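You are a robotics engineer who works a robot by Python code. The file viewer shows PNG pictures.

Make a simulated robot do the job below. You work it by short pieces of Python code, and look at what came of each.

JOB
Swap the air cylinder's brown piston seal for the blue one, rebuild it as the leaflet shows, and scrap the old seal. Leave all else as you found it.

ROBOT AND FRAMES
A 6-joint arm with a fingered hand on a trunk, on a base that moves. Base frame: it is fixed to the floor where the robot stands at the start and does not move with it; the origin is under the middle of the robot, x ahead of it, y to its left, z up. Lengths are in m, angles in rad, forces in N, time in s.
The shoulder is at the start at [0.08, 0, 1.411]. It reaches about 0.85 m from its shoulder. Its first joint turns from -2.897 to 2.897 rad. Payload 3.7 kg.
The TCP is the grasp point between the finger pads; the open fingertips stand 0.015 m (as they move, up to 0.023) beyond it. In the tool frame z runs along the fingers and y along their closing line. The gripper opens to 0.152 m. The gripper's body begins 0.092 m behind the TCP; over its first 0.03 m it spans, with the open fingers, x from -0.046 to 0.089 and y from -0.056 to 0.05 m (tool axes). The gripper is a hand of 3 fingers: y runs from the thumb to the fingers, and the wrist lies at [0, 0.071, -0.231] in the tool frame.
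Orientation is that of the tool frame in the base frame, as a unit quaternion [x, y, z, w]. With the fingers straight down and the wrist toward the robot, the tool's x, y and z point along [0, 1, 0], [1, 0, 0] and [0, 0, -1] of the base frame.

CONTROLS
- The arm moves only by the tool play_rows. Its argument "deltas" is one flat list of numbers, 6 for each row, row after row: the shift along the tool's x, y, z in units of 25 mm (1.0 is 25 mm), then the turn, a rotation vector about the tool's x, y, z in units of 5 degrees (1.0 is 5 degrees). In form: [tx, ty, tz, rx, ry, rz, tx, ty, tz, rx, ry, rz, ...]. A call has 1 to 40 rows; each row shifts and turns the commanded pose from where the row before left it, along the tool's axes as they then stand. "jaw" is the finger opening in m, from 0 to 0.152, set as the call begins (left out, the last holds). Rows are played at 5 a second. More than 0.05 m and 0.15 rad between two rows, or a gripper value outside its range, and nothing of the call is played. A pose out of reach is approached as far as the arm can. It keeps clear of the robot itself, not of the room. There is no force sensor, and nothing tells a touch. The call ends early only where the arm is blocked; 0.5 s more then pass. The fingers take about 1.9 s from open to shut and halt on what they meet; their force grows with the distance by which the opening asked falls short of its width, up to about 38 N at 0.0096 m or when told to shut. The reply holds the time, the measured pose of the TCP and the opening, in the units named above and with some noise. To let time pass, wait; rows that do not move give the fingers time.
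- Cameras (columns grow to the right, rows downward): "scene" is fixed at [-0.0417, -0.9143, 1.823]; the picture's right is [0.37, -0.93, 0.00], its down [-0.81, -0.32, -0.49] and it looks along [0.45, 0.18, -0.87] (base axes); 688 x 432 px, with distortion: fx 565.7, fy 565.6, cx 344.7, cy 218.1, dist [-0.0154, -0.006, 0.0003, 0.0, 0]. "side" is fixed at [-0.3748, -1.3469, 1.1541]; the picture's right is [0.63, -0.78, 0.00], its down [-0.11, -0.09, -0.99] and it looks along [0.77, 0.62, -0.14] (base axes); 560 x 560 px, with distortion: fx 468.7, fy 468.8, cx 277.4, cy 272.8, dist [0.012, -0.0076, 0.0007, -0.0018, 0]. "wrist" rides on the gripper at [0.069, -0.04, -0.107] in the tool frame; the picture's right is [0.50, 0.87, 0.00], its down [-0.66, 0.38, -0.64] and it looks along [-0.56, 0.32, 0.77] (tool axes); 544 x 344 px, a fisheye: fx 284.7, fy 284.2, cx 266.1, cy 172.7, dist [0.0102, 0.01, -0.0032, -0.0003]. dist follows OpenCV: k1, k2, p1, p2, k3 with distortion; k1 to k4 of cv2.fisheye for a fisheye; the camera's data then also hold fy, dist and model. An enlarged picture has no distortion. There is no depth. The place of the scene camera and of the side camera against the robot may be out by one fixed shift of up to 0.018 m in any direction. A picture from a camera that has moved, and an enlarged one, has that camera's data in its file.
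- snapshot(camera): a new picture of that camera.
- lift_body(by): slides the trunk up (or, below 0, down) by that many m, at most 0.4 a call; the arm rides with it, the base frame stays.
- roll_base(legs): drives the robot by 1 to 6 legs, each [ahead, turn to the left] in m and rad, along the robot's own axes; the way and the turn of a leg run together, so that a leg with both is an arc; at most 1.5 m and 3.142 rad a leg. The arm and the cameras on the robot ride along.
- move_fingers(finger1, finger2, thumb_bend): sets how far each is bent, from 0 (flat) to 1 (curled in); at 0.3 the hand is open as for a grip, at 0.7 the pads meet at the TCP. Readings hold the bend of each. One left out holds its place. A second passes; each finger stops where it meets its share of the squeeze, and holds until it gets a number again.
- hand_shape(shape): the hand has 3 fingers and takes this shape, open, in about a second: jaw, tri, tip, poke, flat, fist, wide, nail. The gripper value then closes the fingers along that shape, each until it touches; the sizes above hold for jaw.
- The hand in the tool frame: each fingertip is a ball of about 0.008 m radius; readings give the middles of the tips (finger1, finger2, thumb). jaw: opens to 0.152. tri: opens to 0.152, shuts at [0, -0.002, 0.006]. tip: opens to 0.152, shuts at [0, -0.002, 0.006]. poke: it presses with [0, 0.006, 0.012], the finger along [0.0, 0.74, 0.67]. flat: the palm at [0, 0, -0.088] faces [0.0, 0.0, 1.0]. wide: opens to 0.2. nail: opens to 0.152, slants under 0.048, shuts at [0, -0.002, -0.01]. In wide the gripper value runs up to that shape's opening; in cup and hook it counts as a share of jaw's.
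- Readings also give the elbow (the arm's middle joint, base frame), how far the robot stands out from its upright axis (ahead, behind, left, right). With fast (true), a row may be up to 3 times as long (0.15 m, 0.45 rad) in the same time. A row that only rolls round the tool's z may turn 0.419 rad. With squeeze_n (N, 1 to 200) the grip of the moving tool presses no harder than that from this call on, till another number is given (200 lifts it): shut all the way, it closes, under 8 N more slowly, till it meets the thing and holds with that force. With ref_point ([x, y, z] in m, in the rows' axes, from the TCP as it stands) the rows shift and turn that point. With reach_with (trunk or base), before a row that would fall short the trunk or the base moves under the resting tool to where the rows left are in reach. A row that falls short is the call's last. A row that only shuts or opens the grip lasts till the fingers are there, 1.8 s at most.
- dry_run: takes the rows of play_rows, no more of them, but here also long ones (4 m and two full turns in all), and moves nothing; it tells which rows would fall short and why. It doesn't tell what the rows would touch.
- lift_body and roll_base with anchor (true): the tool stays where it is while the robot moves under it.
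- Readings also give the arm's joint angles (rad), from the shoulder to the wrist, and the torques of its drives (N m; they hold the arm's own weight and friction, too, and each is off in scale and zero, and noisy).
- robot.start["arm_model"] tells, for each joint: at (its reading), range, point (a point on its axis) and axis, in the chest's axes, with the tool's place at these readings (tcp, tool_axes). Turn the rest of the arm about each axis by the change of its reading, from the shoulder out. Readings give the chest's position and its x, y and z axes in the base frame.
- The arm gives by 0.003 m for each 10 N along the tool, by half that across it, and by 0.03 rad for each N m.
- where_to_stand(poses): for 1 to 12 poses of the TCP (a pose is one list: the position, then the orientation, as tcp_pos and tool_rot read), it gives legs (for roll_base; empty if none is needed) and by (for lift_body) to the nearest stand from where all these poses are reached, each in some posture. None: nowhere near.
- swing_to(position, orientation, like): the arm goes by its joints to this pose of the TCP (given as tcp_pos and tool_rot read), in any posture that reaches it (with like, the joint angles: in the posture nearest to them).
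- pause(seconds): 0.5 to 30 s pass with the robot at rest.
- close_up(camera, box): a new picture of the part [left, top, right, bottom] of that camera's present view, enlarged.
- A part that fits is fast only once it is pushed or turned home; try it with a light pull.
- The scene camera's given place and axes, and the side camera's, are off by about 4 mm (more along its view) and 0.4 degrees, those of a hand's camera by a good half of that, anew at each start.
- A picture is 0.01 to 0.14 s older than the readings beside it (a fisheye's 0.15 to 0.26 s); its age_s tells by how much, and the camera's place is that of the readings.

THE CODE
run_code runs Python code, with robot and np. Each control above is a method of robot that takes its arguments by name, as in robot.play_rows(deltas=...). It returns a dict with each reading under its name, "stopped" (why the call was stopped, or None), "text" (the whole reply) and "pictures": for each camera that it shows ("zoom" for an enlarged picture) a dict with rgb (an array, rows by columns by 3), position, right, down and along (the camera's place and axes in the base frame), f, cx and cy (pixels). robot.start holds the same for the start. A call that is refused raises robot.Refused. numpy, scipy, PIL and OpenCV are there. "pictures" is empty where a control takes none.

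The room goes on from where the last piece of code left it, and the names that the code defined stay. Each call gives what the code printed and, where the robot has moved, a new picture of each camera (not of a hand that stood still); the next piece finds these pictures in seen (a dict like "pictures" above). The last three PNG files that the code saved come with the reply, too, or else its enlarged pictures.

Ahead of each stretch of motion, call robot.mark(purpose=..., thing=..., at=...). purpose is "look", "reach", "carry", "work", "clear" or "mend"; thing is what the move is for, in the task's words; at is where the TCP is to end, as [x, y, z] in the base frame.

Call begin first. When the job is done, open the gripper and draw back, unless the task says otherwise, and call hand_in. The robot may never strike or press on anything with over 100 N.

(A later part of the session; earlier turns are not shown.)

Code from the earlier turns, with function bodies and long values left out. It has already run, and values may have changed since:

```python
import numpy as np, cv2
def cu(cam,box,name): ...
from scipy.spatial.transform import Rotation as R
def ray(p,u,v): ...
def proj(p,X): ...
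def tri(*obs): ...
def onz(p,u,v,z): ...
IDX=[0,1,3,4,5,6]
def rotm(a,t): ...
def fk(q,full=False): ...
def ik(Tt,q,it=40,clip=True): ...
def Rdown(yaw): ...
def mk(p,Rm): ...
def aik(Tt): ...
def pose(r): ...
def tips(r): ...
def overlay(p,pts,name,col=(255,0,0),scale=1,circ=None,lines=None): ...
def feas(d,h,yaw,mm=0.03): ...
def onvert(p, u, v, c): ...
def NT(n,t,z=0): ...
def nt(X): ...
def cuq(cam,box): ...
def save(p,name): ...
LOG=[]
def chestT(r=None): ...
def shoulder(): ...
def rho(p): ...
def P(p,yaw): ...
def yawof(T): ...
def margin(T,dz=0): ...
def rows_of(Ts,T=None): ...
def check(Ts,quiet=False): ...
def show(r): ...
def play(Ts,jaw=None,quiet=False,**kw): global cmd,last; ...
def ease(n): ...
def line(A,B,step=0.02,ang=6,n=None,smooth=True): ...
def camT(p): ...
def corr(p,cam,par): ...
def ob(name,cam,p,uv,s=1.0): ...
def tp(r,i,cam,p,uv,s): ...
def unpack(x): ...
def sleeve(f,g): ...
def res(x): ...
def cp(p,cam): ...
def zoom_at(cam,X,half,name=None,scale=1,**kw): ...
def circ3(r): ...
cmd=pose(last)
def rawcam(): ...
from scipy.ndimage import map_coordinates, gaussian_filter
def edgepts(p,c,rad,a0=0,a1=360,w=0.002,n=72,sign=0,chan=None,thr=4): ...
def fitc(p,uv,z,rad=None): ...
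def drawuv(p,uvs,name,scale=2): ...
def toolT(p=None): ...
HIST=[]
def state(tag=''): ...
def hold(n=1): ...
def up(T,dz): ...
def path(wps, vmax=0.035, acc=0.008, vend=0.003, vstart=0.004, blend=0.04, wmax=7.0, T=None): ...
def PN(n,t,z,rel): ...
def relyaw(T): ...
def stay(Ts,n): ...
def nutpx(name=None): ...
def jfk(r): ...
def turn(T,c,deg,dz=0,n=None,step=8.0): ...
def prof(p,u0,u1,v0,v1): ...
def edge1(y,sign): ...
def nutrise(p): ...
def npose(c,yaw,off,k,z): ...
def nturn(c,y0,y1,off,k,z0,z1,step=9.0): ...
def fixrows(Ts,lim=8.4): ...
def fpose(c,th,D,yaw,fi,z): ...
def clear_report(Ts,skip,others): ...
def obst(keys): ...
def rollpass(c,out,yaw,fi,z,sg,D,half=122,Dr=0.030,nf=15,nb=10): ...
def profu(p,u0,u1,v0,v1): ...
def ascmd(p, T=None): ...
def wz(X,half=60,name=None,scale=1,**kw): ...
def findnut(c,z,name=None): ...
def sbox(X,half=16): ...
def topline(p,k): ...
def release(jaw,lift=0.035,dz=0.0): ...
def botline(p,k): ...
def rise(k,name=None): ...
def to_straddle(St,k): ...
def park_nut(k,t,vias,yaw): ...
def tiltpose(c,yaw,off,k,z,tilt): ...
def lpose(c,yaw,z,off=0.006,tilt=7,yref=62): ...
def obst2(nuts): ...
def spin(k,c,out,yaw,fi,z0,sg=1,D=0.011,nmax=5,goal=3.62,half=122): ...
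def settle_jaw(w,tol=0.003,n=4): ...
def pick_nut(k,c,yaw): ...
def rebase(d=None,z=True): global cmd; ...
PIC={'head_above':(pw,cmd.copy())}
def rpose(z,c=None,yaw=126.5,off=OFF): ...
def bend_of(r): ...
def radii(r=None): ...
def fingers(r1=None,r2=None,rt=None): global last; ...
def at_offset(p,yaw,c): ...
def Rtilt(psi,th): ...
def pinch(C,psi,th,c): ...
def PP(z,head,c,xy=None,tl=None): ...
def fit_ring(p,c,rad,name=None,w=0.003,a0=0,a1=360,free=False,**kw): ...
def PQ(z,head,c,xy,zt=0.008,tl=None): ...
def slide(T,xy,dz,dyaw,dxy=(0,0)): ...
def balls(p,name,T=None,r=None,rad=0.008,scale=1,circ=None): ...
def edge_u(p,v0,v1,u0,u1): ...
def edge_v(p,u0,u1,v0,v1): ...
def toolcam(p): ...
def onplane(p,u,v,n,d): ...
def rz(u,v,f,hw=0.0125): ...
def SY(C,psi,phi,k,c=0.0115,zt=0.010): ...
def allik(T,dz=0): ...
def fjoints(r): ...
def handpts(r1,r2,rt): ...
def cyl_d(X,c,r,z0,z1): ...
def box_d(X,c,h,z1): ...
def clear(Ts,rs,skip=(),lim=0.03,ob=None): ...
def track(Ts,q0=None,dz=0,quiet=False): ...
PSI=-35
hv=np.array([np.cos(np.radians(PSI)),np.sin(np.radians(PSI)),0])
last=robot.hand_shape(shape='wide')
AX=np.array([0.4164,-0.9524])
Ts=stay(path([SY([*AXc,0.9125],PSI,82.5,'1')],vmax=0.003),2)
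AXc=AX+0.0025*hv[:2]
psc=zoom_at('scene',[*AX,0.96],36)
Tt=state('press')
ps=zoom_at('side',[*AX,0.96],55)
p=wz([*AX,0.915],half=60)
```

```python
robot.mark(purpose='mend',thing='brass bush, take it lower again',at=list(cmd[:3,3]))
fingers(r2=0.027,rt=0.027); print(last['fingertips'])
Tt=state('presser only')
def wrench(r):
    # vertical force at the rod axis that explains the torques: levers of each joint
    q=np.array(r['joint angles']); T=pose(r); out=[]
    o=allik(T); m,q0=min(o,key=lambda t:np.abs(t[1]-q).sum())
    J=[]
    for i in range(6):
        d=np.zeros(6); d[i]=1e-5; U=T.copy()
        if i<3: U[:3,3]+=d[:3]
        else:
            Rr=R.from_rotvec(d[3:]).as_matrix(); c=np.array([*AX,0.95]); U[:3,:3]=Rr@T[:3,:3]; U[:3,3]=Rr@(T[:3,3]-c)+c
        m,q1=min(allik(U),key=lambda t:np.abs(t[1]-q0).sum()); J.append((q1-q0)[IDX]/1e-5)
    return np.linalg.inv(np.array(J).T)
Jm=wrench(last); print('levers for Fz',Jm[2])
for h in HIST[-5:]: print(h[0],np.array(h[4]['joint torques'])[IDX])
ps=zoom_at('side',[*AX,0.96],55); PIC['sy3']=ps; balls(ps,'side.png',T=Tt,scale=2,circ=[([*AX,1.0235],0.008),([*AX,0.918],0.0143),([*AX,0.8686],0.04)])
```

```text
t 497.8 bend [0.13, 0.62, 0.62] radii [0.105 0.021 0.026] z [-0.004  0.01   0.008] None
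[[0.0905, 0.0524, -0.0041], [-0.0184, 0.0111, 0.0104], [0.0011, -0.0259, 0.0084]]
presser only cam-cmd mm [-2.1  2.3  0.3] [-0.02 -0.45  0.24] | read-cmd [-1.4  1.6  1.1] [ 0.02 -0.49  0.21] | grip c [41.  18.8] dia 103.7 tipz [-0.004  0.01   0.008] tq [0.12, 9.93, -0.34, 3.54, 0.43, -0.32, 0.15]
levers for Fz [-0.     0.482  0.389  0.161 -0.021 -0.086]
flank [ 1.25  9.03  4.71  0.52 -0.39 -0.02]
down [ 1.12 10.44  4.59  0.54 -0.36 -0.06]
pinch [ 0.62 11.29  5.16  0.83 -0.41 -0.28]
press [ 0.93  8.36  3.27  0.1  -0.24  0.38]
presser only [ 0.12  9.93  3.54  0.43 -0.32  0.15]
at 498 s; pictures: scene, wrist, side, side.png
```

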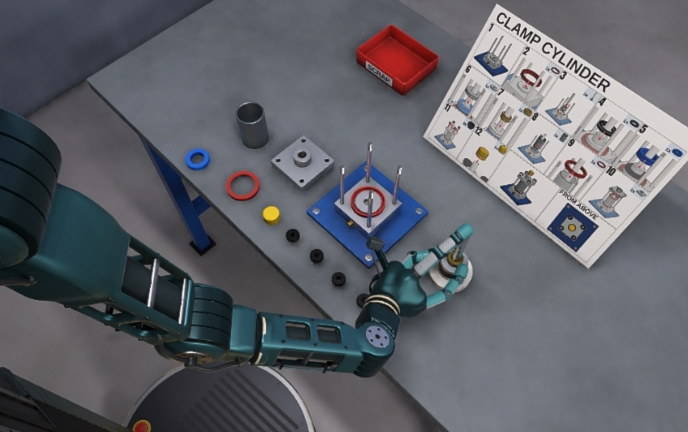

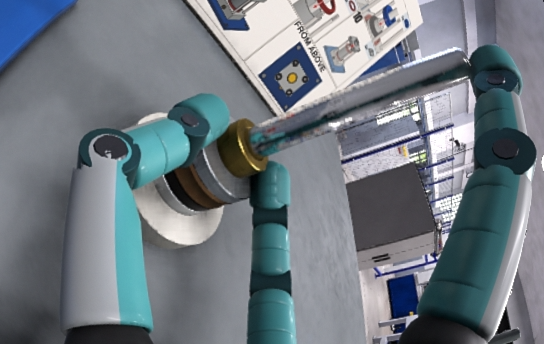

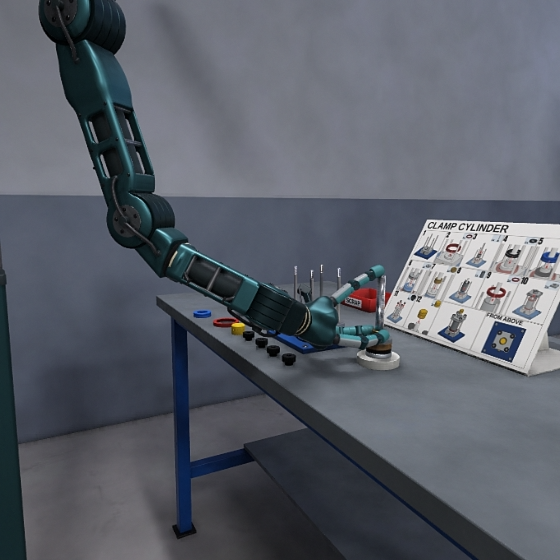

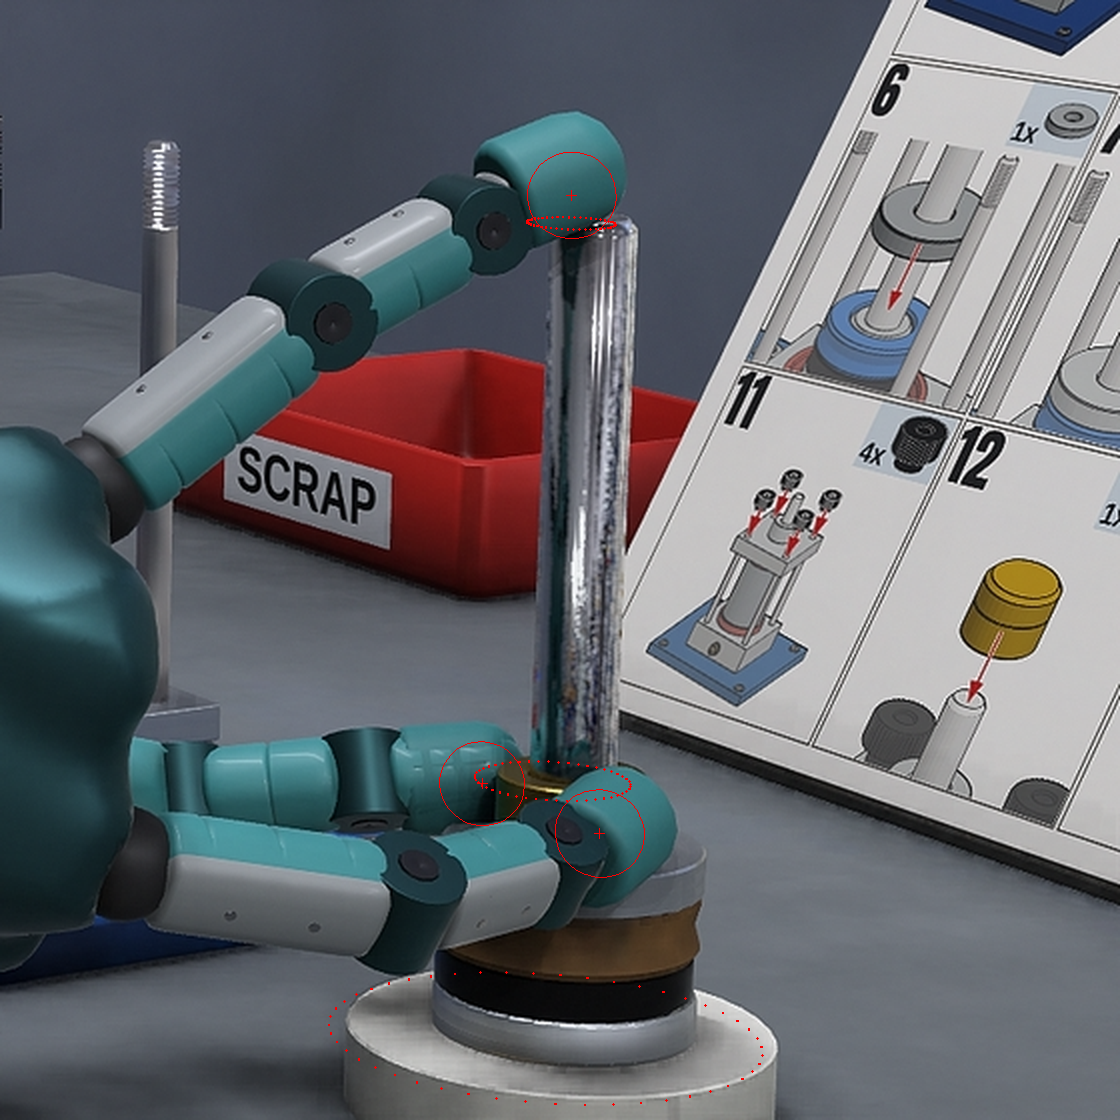

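```python
fingers(r2=0.0255); print(last['fingertips'])
AXc=AX+0.0045*hv[:2]
play(stay(path([SY([*AXc,0.9055],PSI,82.5,'1')],vmax=0.002,vstart=0.002,vend=0.002),1),quiet=True)
Tt=state('lower'); print(radii(),last['fingertips'])
ps=zoom_at('side',[*AX,0.96],55); PIC['sy4']=ps; balls(ps,'side.png',T=Tt,scale=2,circ=[([*AX,1.0235],0.008),([*AX,0.918],0.0143),([*AX,0.8686],0.04)])
p=wz([*AX,0.915],half=60); balls(p,'w.png',scale=1)
```

```text
t 499.1 bend [0.13, 0.61, 0.59] radii [0.105 0.023 0.028] z [-0.004  0.011  0.006] None
[[0.0905, 0.0524, -0.0041], [-0.0199, 0.0106, 0.0108], [0.0001, -0.0282, 0.006]]
lower cam-cmd mm [-0.7  2.1  5.3] [-0.09 -0.99  0.24] | read-cmd [-0.9  3.3  5. ] [-0.13 -0.97  0.17] | grip c [42.1 14.2] dia 108.3 tipz [-0.005  0.01   0.009] tq [0.65, 6.55, 0.27, 1.9, -0.65, 0.13, 0.78]
[0.105 0.023 0.032] [[0.0913, 0.0522, -0.005], [-0.02, 0.0112, 0.0096], [0.0, -0.0315, 0.0095]]
at 501 s; pictures: scene, wrist, side, side.png, w.png
```

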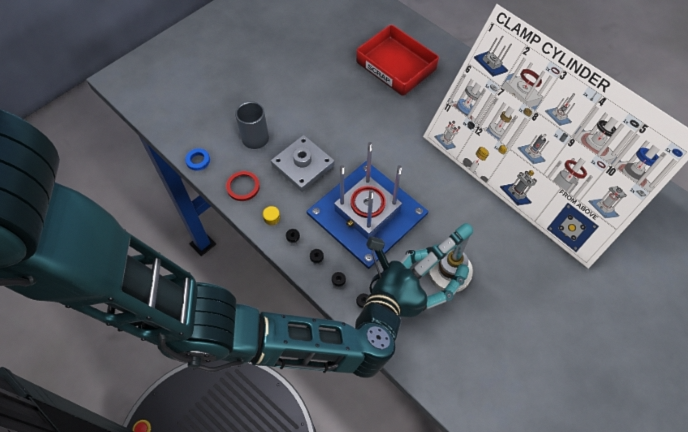

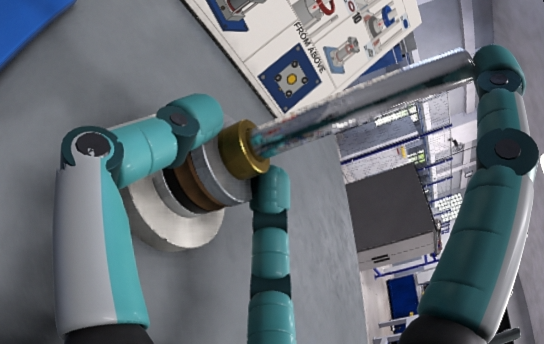

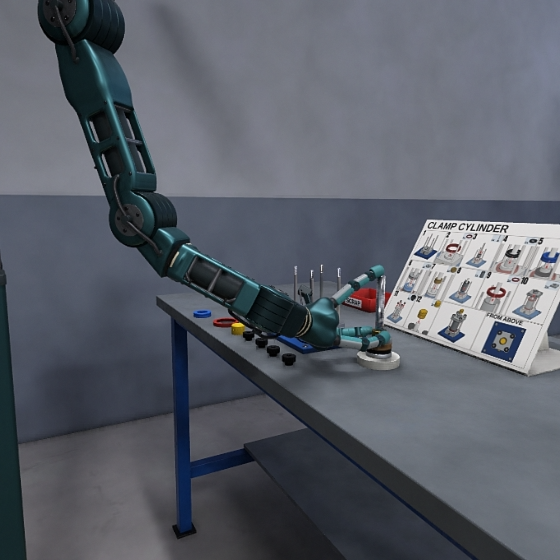

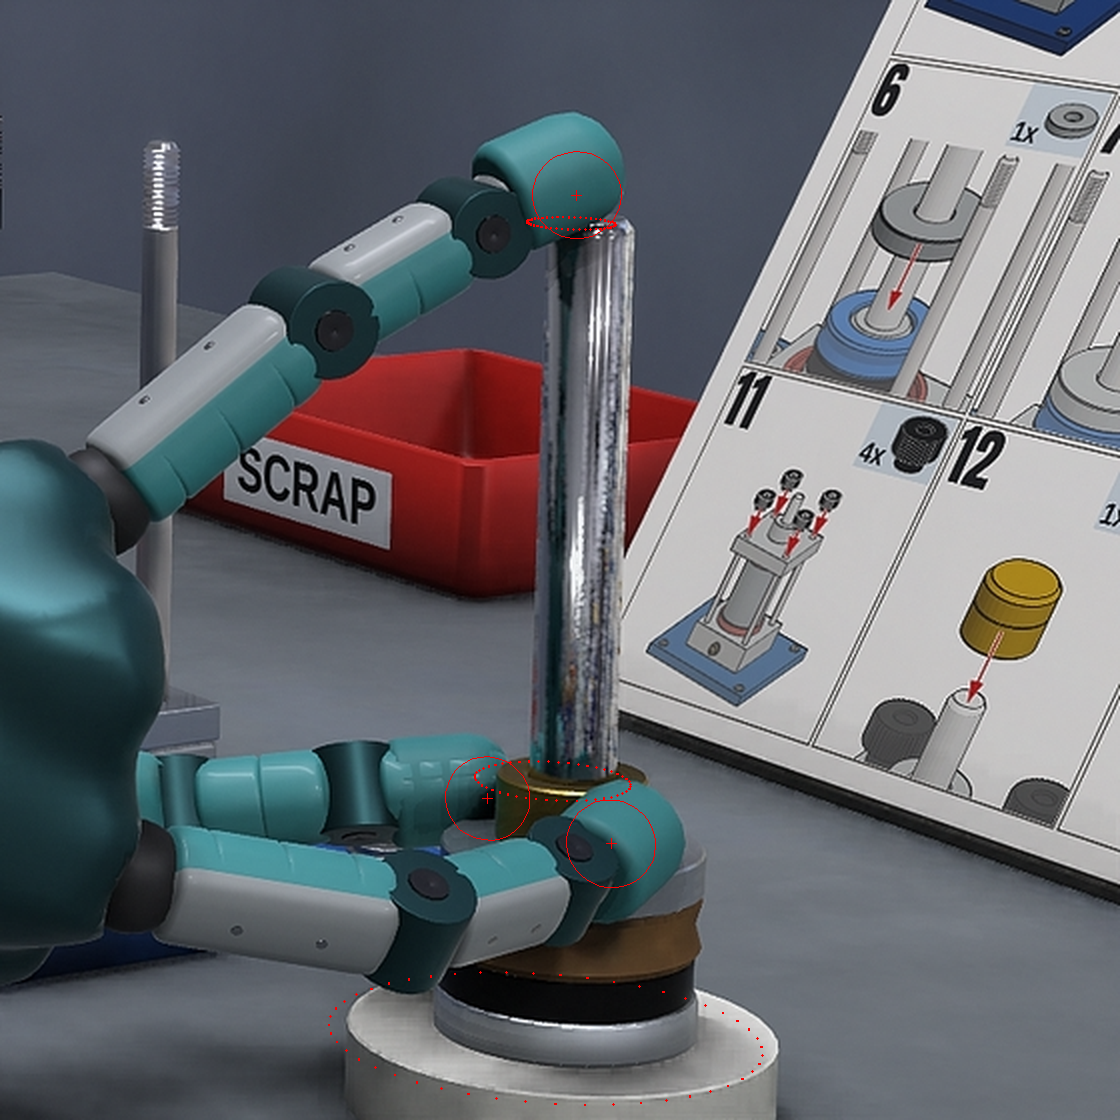

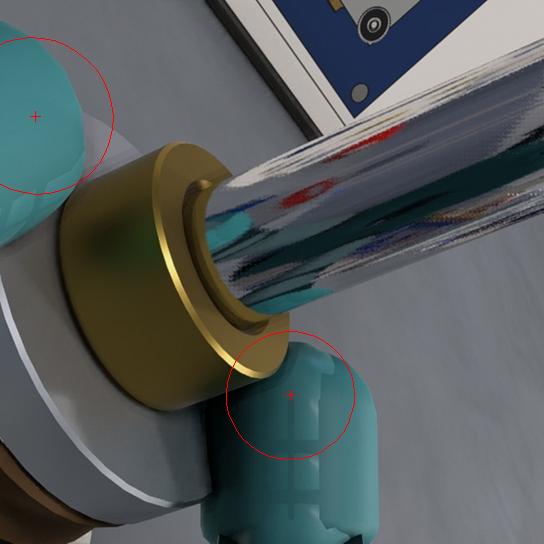

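```python
AXc=AX+0.008*hv[:2]
play(path([SY([*(AX+0.0045*hv[:2]),0.912],PSI,82.5,'1'),SY([*(AX+0.0045*hv[:2]),0.918],PSI,83.5,'1')],vmax=0.005),quiet=True)
last=robot.hand_shape(shape='wide'); LOG.append(last); print(last['time_s'],radii())
fingers(r2=0.027,rt=0.027)
play(stay(path([SY([*AXc,0.917],PSI,84.5,'1')],vmax=0.001,vstart=0.001,vend=0.001),2),quiet=True)
Tt=state('hover'); print(radii(),last['fingertips'])
def bushfit(z0=0.915,name='w.png',show=True):
    # top face of the bush in the commanded frame, by its outer edge and its chamfer; height is fitted too
    p=wz([*AX,0.915],half=60); best=None
    from scipy.optimize import minimize
    im=gaussian_filter(p['rgb'].astype(float),(1.2,1.2,0)); G=np.sqrt(sum(g**2 for k in range(3) for g in np.gradient(im[...,k])))
    G=np.minimum(G,12); a=np.radians(np.arange(0,360,4))
    def cost(x):
        s=0
        for r,dz in ((0.0137,0),(0.0143,-0.0006),(0.0093,0)):
            uv=proj(p,np.c_[x[0]+r*np.cos(a),x[1]+r*np.sin(a),np.full(len(a),x[2]+dz)]); s+=map_coordinates(G,[uv[:,1],uv[:,0]],order=1).sum()
        return -s
    c0=np.array([*(AX+0.003*hv[:2]),z0]); cands=[c0+np.array([i,j,k])*0.001 for i in range(-5,6) for j in range(-5,6) for k in np.arange(-4,4.1,0.5)]
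    cands.sort(key=cost); res=[minimize(lambda y:cost(y/1000),c*1000,method='Nelder-Mead',options=dict(xatol=0.02,initial_simplex=c*1000+np.r_[np.zeros((1,3)),np.eye(3)*0.5])) for c in cands[:6]]
    x=min(res,key=lambda r:r.fun).x/1000
    if show: balls(p,name,circ=[(x,0.0137,(0,255,0)),(x,0.0093,(0,255,0))],scale=2)
    f=np.array(last['fingertips']); X=(cmd@np.c_[f,np.ones(3)].T).T[:,:3]; lv=np.array([-hv[1],hv[0],0])
    for nm,t in zip(('f1','f2','th'),X): d=t-x; print(nm,'ahead %.1f left %.1f up %.1f'%(1000*d@hv,1000*d@lv,1000*d[2]))
    return x
xb=bushfit(); print(xb)
ps=zoom_at('side',[*AX,0.96],55); PIC['sy5']=ps; balls(ps,'side.png',T=Tt,scale=2,circ=[([*AX,1.0235],0.008),([*AX,0.918],0.0143),([*AX,0.8686],0.04)])
```

```text
502.6 [0.085 0.07  0.07 ]
t 503.9 bend [0.25, 0.6, 0.6] radii [0.09  0.028 0.027] z [0.003 0.007 0.005] None
hover cam-cmd mm [0.3 1.  6.6] [-0.7  -0.77  0.17] | read-cmd [0.3 0.2 6.7] [-0.91 -0.77  0.19] | grip c [29.9 18.6] dia 93.0 tipz [0.003 0.007 0.005] tq [1.16, 4.92, -0.02, 1.14, -0.64, 0.2, 1.16]
[0.09  0.028 0.027] [[0.0776, 0.045, 0.0034], [-0.0244, 0.0143, 0.0071], [0.0001, -0.027, 0.0053]]
f1 ahead 11.0 left -0.6 up 107.5
f2 ahead 4.8 left -25.0 up 4.0
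th ahead 3.0 left 23.0 up 4.7
[ 0.417 -0.952  0.911]
at 505 s; pictures: scene, wrist, side, w.png, side.png
```

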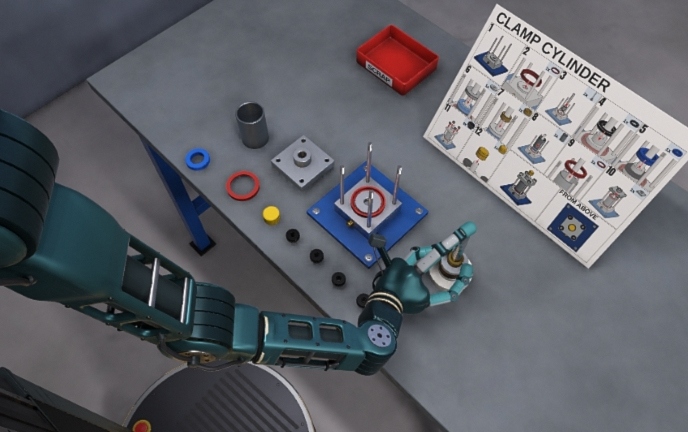

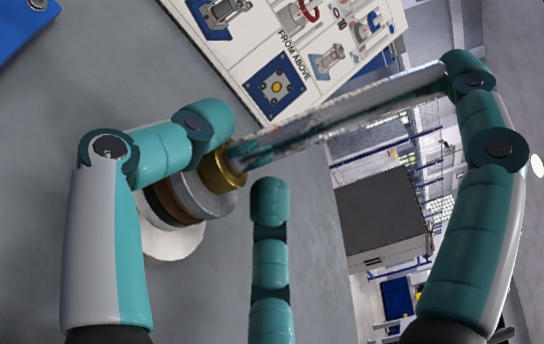

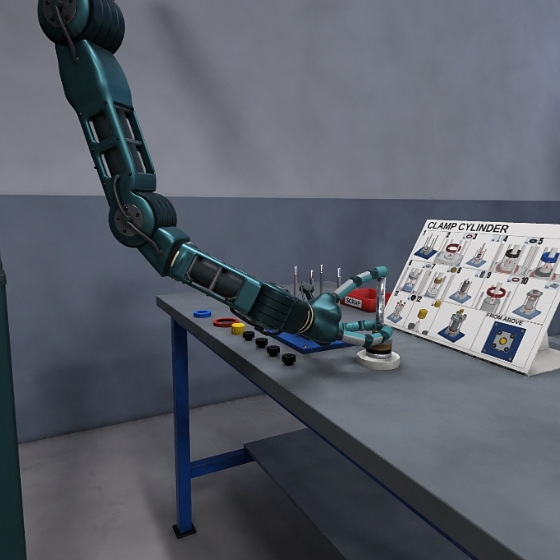

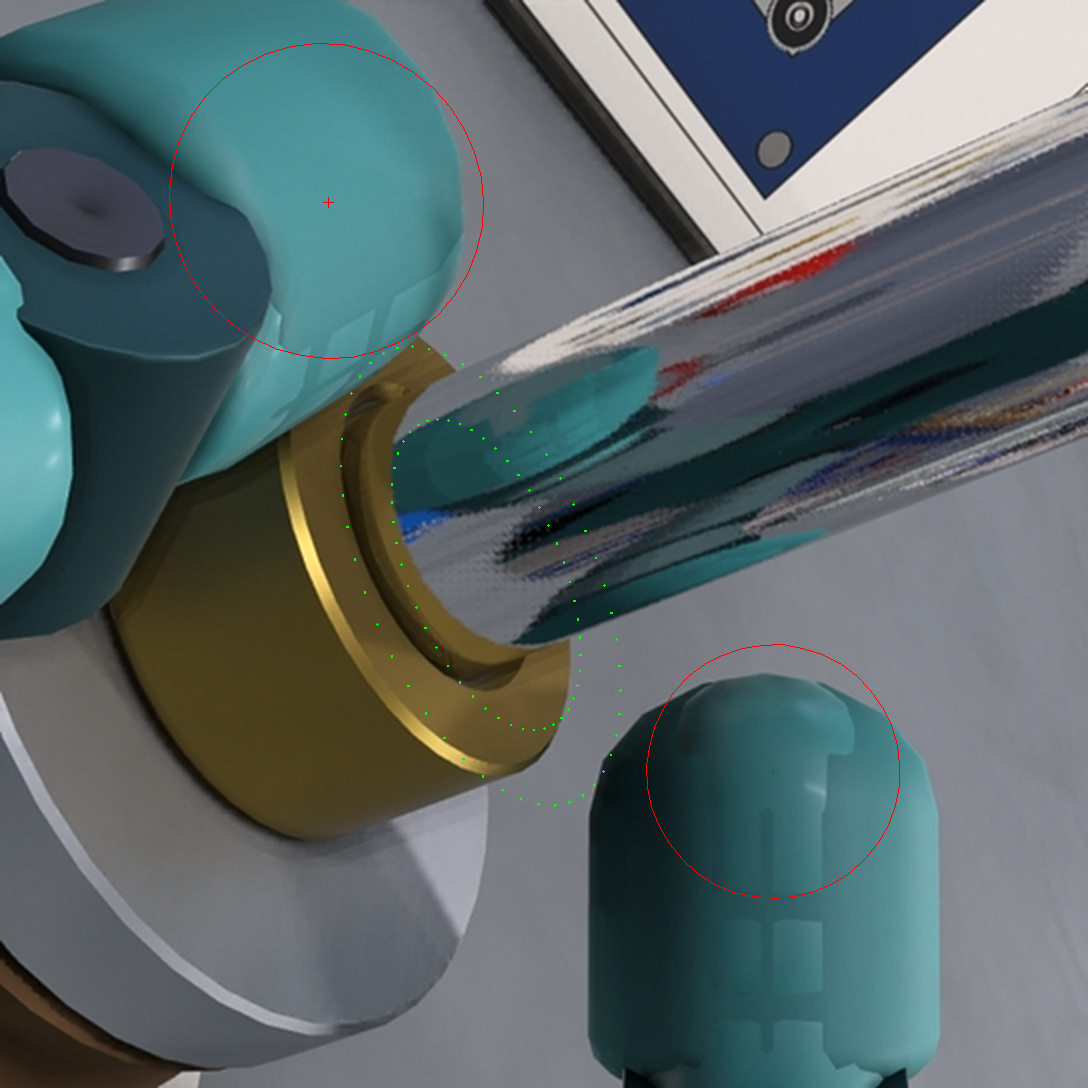

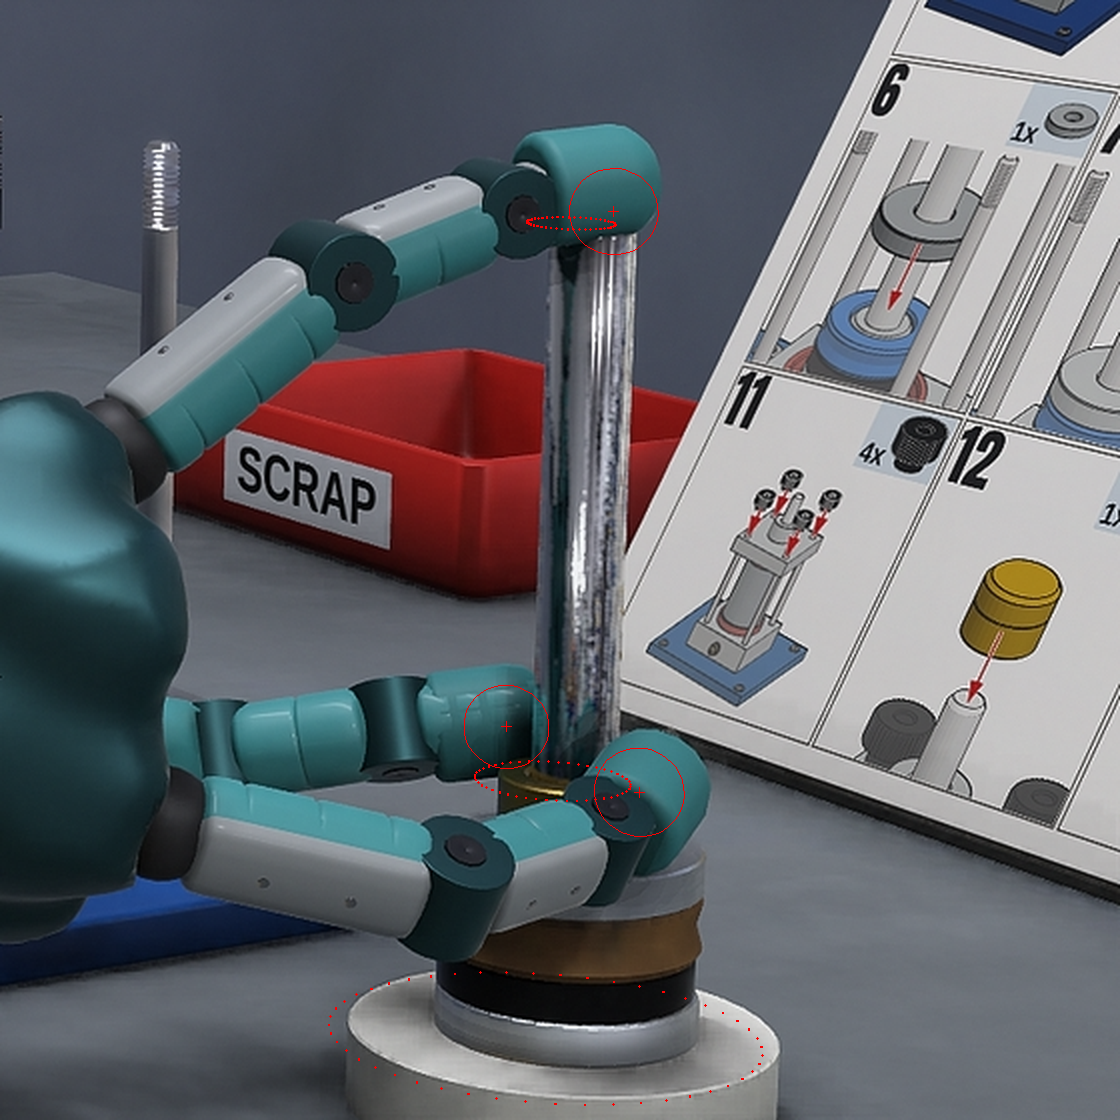

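```python
play(path([SY([*AXc,0.945],PSI,84.5,'1')],vmax=0.008),quiet=True)
last=robot.hand_shape(shape='wide'); LOG.append(last); print(last['time_s'],radii())
for i in range(4):
    if radii()[0]>0.1085: break
    play(hold(2),quiet=True); print(last['time_s'],radii())
fingers(r2=0.026,rt=0.026)
play(stay(path([SY([*AXc,0.917],PSI,84.5,'1')],vmax=0.0035,vstart=0.002,vend=0.002),1),quiet=True)
Tt=state('hover'); print(radii(),last['fingertips'])
xb=bushfit(0.9145); print(xb)
ps=zoom_at('side',[*AX,0.96],55); PIC['sy5']=ps; balls(ps,'side.png',T=Tt,scale=2,circ=[([*AX,1.0235],0.008),([*AX,0.918],0.0143),([*AX,0.8686],0.04)])
```

```text
507.5 [0.072 0.074 0.074]
508.2 [0.109 0.108 0.108]
t 509.5 bend [0.08, 0.56, 0.34] radii [0.11  0.033 0.047] z [-0.008  0.009  0.014] None
hover cam-cmd mm [ 0.6  0.8 -1.2] [-0.1  -0.19  0.17] | read-cmd [-0.8  0.9  0.1] [ 0.04 -0.14 -0.01] | grip c [39.9 21.6] dia 113.2 tipz [-0.008  0.006  0.005] tq [0.71, 10.51, -0.08, 4.22, 0.65, -0.33, -0.02]
[0.11  0.028 0.029] [[0.0952, 0.055, -0.0083], [-0.0242, 0.0138, 0.0059], [-0.0004, -0.0289, 0.0055]]
f1 ahead -1.9 left -0.7 up 125.5
f2 ahead 0.3 left -24.7 up 0.7
th ahead -0.1 left 24.2 up -0.0
[ 0.42  -0.954  0.914]
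at 512 s; pictures: scene, wrist, side, w.png, side.png
```

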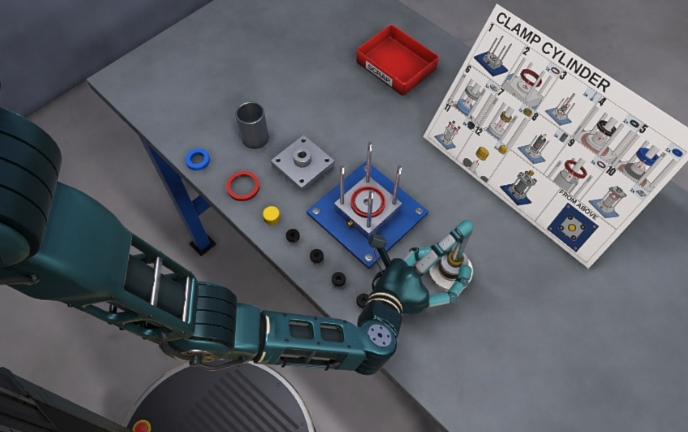

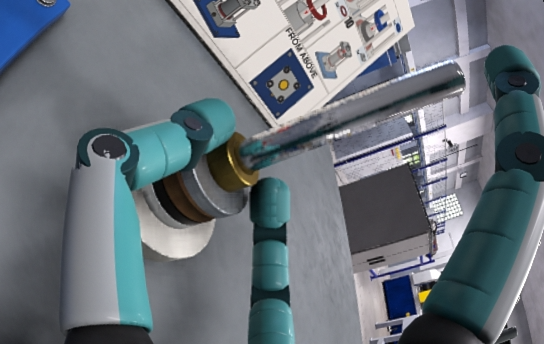

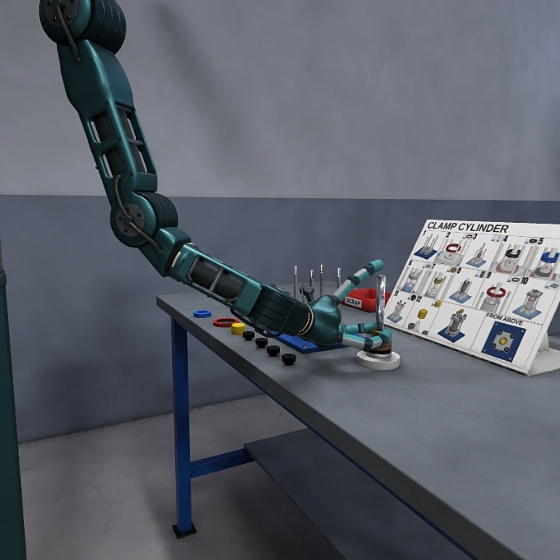

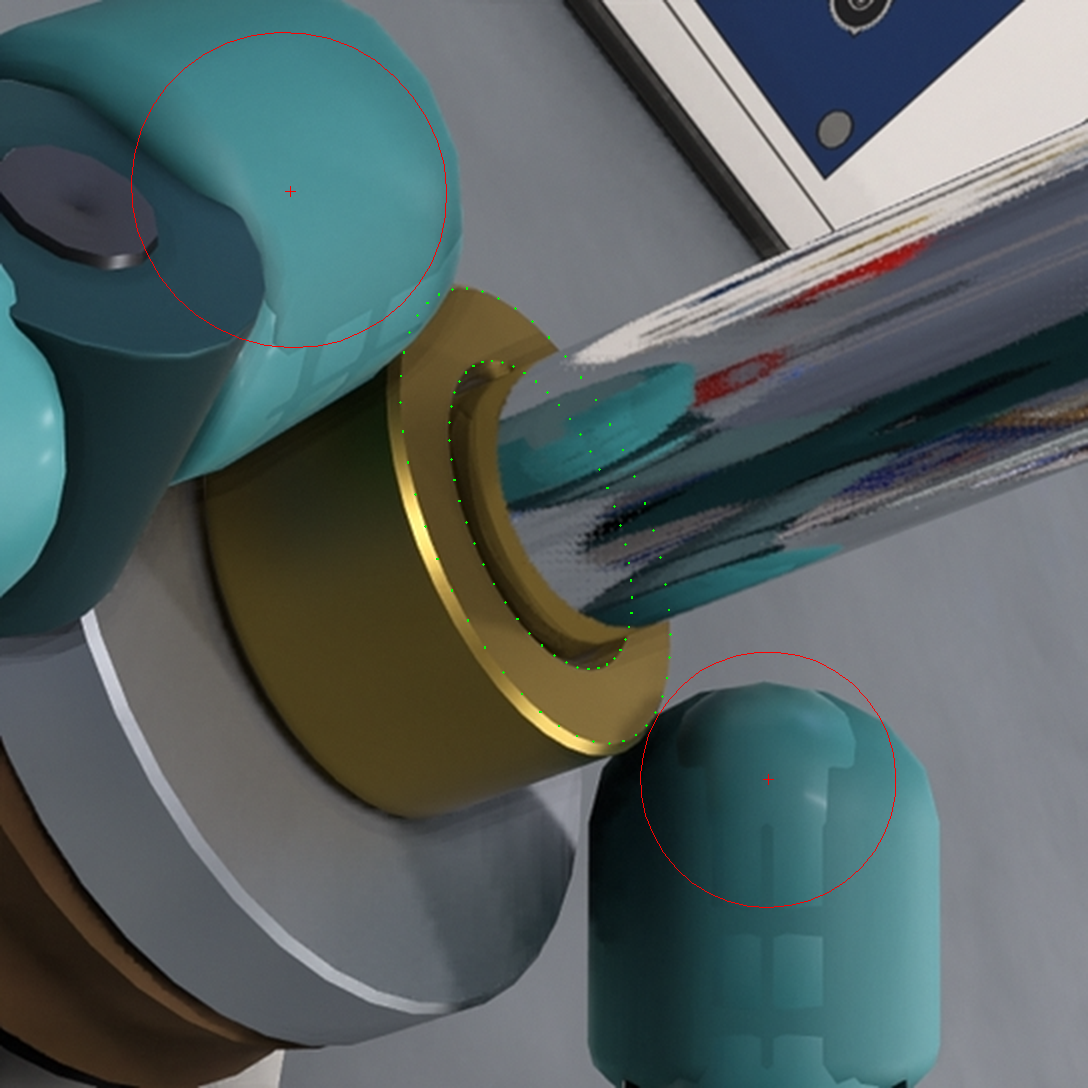

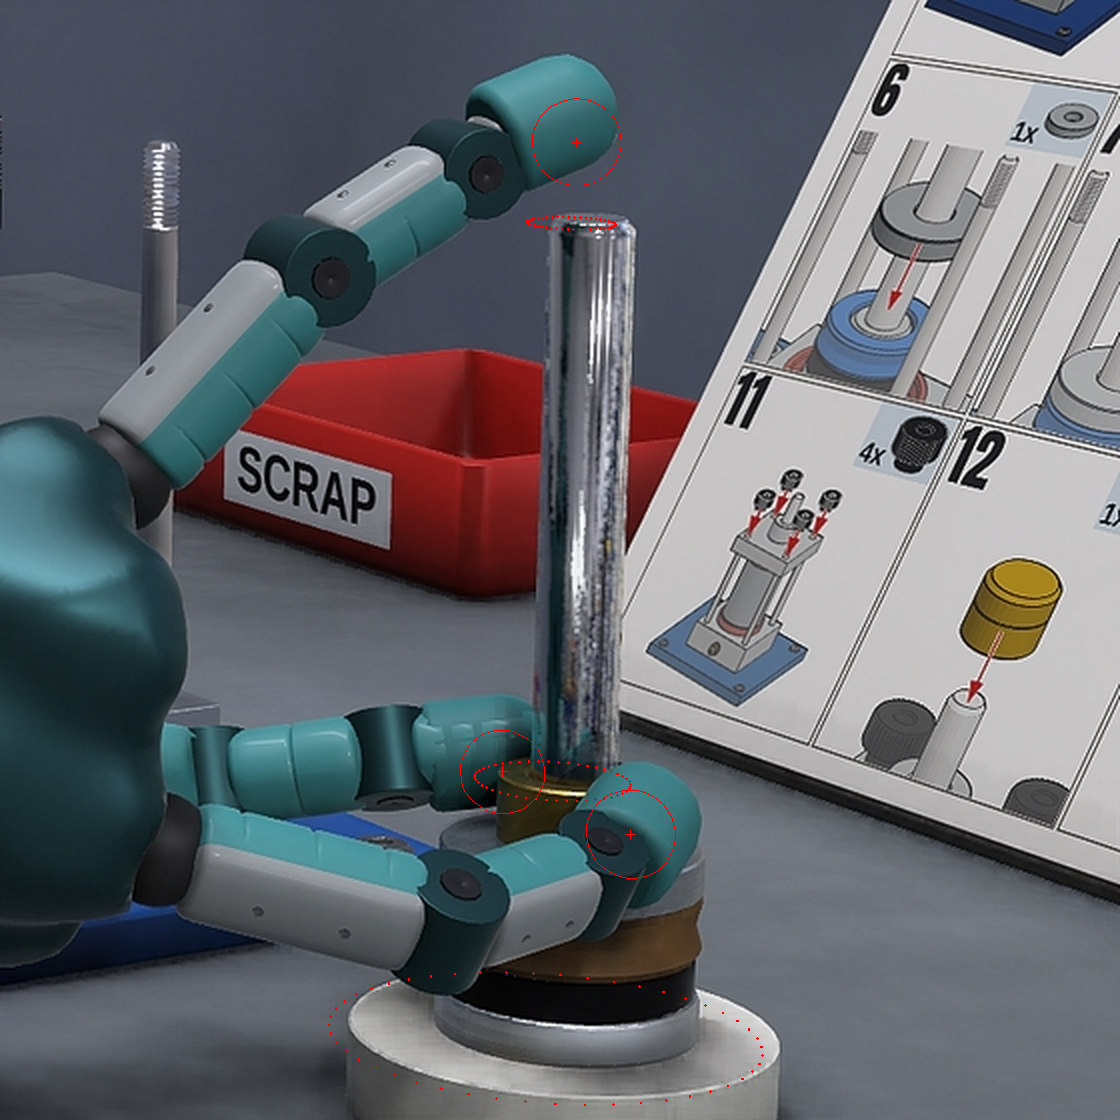

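```python
AXc=AX+0.0092*hv[:2]
play(stay(path([SY([*AXc,0.9078],PSI,84,'1')],vmax=0.003,vstart=0.002,vend=0.002),1),quiet=True)
Tt=state('down'); print(radii())
fingers(r2=0.012,rt=0.0175); play(hold(2),quiet=True)
Tt=state('pinch'); print(radii(),last['fingertips'])
xb=bushfit(0.9115); print(xb)
ps=zoom_at('side',[*AX,0.96],55); PIC['sy6']=ps; balls(ps,'side.png',T=Tt,scale=2,circ=[([*AX,1.0235],0.008),([*AX,0.918],0.0143),([*AX,0.8686],0.04)])
```

```text
down cam-cmd mm [-1.3  2.5  3.5] [-0.13 -0.42  0.19] | read-cmd [-0.7  1.7  3.4] [-0.1  -0.45  0.21] | grip c [39.8 22.7] dia 112.3 tipz [-0.008  0.007  0.006] tq [1.25, 7.81, 0.18, 1.98, -0.26, 0.31, 0.7]
[0.11  0.027 0.027]
t 514.2 bend [0.08, 0.61, 0.65] radii [0.11  0.023 0.022] z [-0.008  0.01   0.009] None
pinch cam-cmd mm [-0.4  2.5  1.5] [-0.36 -0.25  0.22] | read-cmd [-0.8  2.1  2.2] [-0.26 -0.13  0.24] | grip c [40.8 24.9] dia 108.4 tipz [-0.008  0.01   0.009] tq [1.5, 8.78, 0.0, 2.94, 0.08, 0.34, 0.68]
[0.11  0.023 0.022] [[0.0952, 0.055, -0.0083], [-0.0201, 0.0121, 0.0101], [-0.0001, -0.022, 0.0088]]
f1 ahead -3.3 left 0.4 up 118.0
f2 ahead 2.3 left -20.1 up -4.6
th ahead 1.0 left 19.4 up -4.2
[ 0.422 -0.957  0.912]
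at 515 s; pictures: scene, wrist, side, w.png, side.png
```

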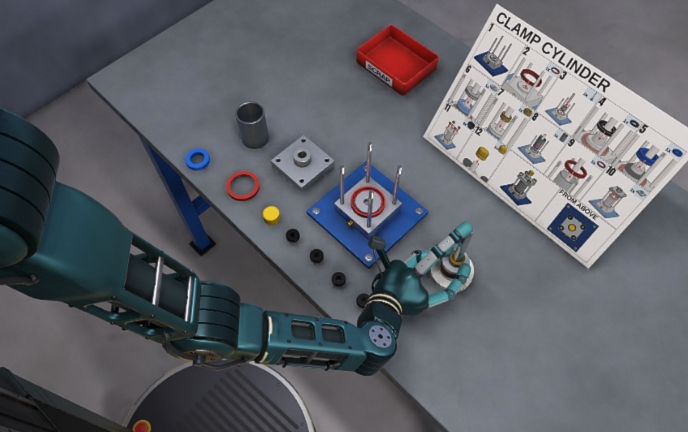

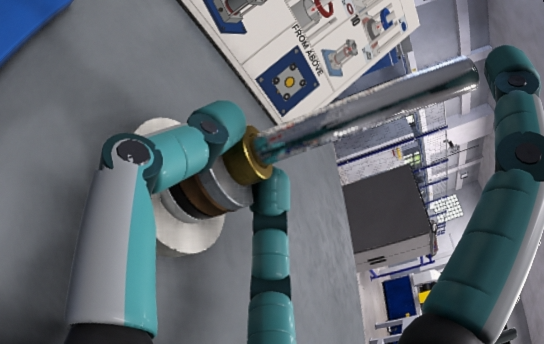

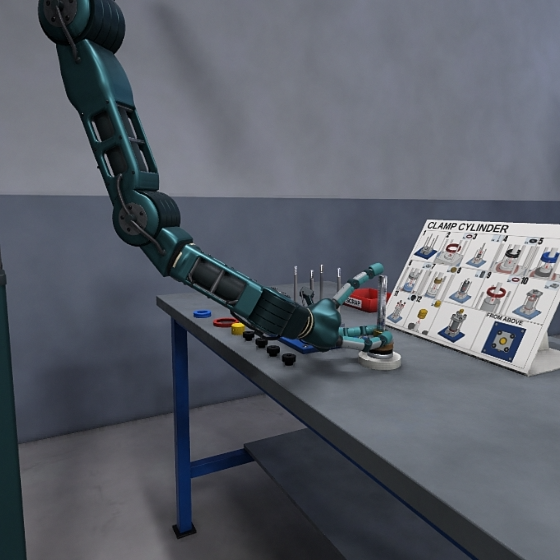

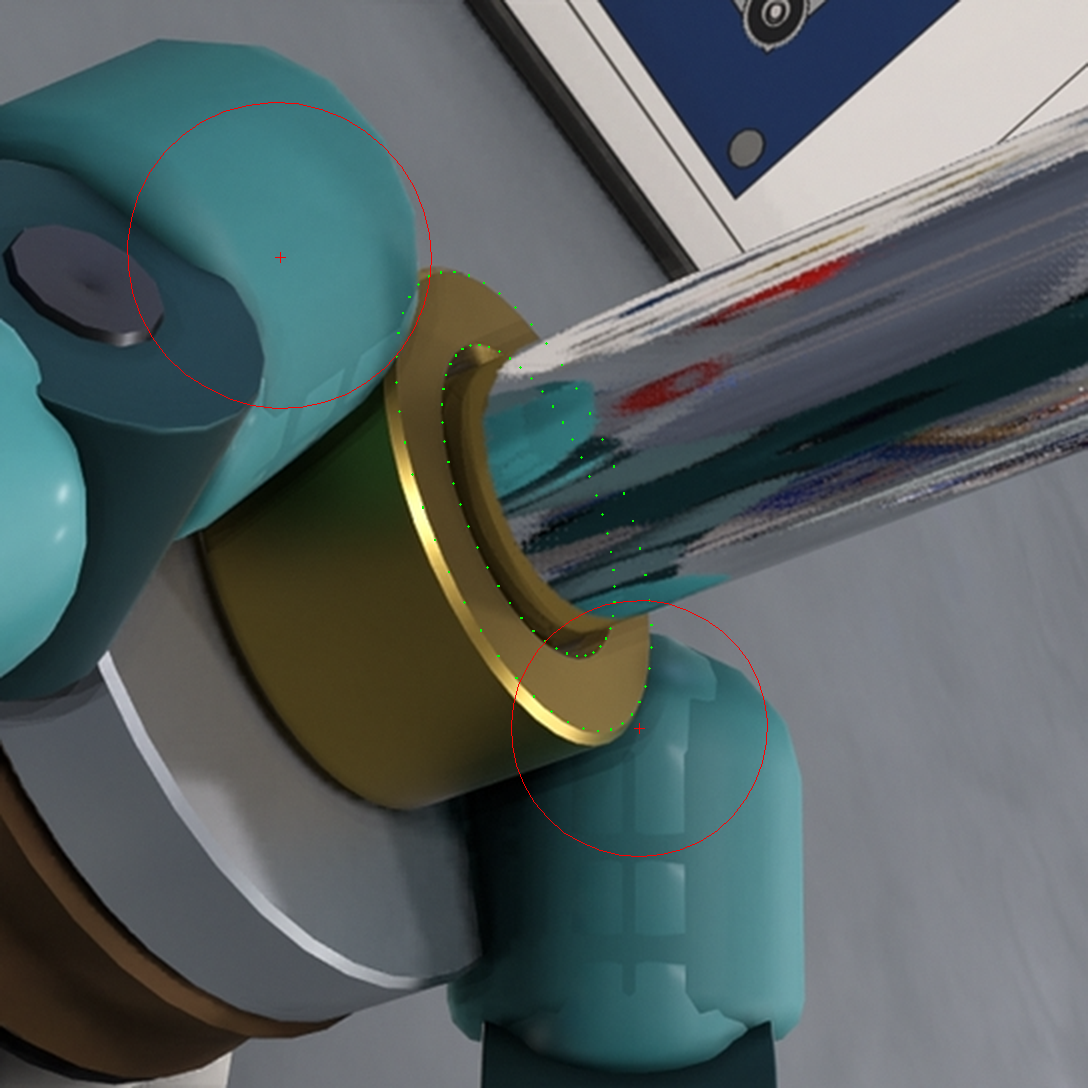

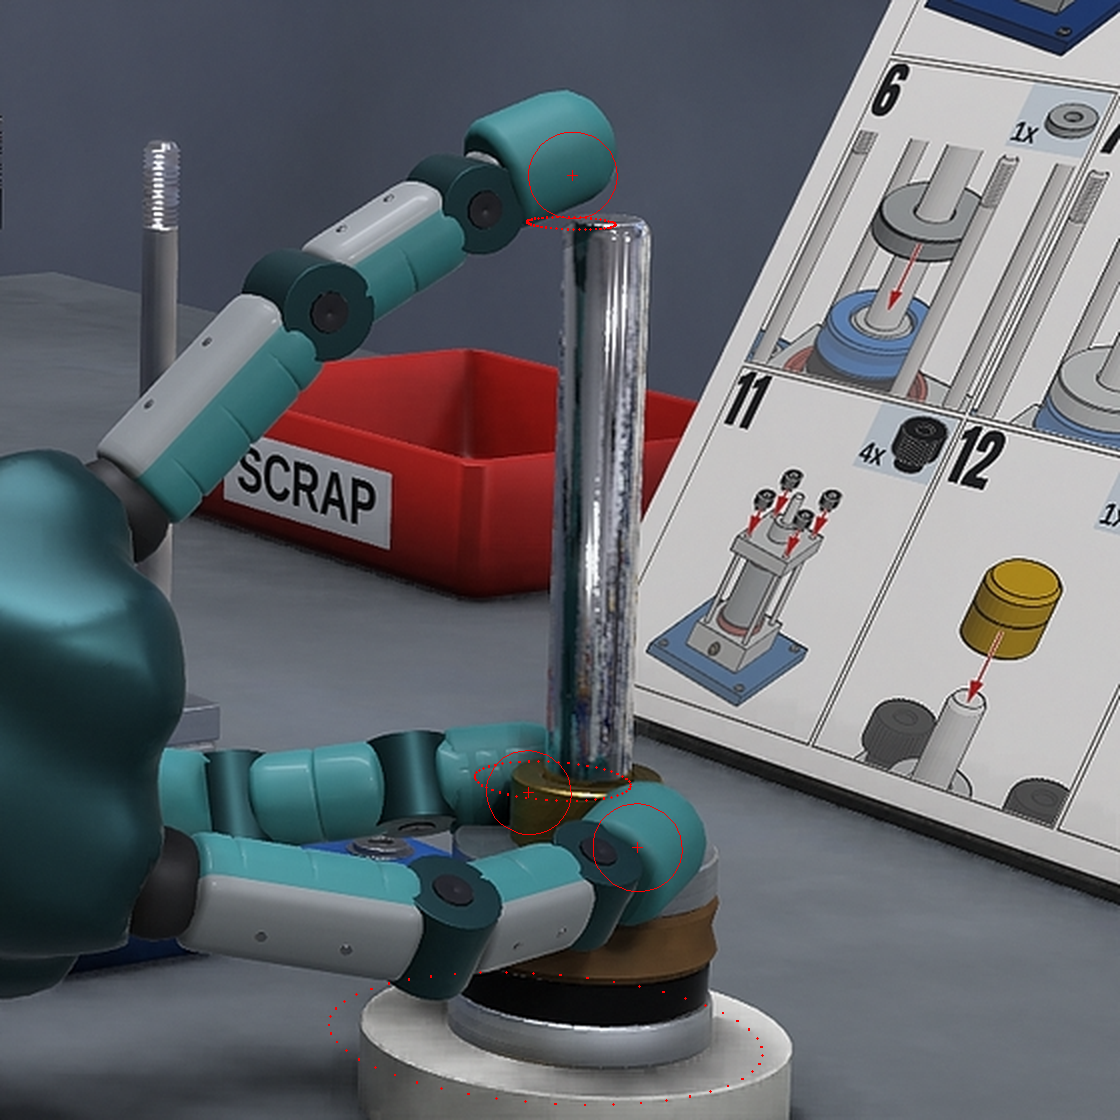

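```python
robot.mark(purpose='work',thing='brass bush: hold the rod down and pull the bush off its seat',at=list(up(cmd,0.01)[:3,3]))
fingers(r1=0.084); print(last['fingertips'])
Tt=state('press'); G_sy=cmd.copy()
def bushfit(z0,c0=None,name='w.png',show=True,span=5):
    p=wz([*AX,0.915],half=60); PIC['bf']=p
    from scipy.optimize import minimize
    im=gaussian_filter(p['rgb'].astype(float),(1.2,1.2,0)); G=np.sqrt(sum(g**2 for k in range(3) for g in np.gradient(im[...,k])))
    G=np.minimum(G,12); a=np.radians(np.arange(0,360,4))
    def cost(x):
        s=0
        for r,dz in ((0.0137,0),(0.0143,-0.0006),(0.0093,0)):
            uv=proj(p,np.c_[x[0]+r*np.cos(a),x[1]+r*np.sin(a),np.full(len(a),x[2]+dz)]); s+=map_coordinates(G,[uv[:,1],uv[:,0]],order=1).sum()
        return -s
    c0=np.array([*(xb[:2] if c0 is None else c0[:2]),z0]); cands=[c0+np.array([i,j,k])*0.001 for i in range(-4,5) for j in range(-4,5) for k in np.arange(-span,span+.1,0.5)]
    cands.sort(key=cost); res=[minimize(lambda y:cost(y/1000),c*1000,method='Nelder-Mead',options=dict(xatol=0.02,initial_simplex=c*1000+np.r_[np.zeros((1,3)),np.eye(3)*0.5])) for c in cands[:6]]
    x=min(res,key=lambda r:r.fun).x/1000
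    if show: balls(p,name,circ=[(x,0.0137,(0,255,0)),(x,0.0093,(0,255,0)),(x-[0,0,0.0134],0.0237,(0,255,255))],scale=2)
    f=np.array(last['fingertips']); X=(cmd@np.c_[f,np.ones(3)].T).T[:,:3]; lv=np.array([-hv[1],hv[0],0])
    for nm,t in zip(('f1','f2','th'),X): d=t-x; print(nm,'ahead %.1f left %.1f up %.1f'%(1000*d@hv,1000*d@lv,1000*d[2]))
    return x
xb=bushfit(0.910); print(xb)
ps=zoom_at('side',[*AX,0.96],55); PIC['sy7']=ps; balls(ps,'side.png',T=Tt,scale=2,circ=[([*AX,1.0235],0.008),([*AX,0.918],0.0143),([*AX,0.8686],0.04)])
```

```text
t 515.6 bend [0.14, 0.6, 0.65] radii [0.103 0.024 0.022] z [-0.004  0.011  0.009] None
[[0.0899, 0.0507, -0.0044], [-0.0212, 0.0122, 0.0105], [-0.0001, -0.022, 0.0088]]
press cam-cmd mm [-0.6  2.3  4.1] [-0.58 -0.52  0.24] | read-cmd [-0.7  1.   4.2] [-0.46 -0.47  0.1 ] | grip c [36.8 24.4] dia 102.5 tipz [-0.004  0.011  0.009] tq [1.48, 8.33, 0.34, 2.24, -0.22, 0.56, 0.89]
f1 ahead -2.1 left 2.6 up 113.2
f2 ahead 0.6 left -19.7 up -3.2
th ahead -0.9 left 20.5 up -1.9
[ 0.423 -0.959  0.91 ]
at 516 s; pictures: scene, wrist, side, w.png, side.png
```

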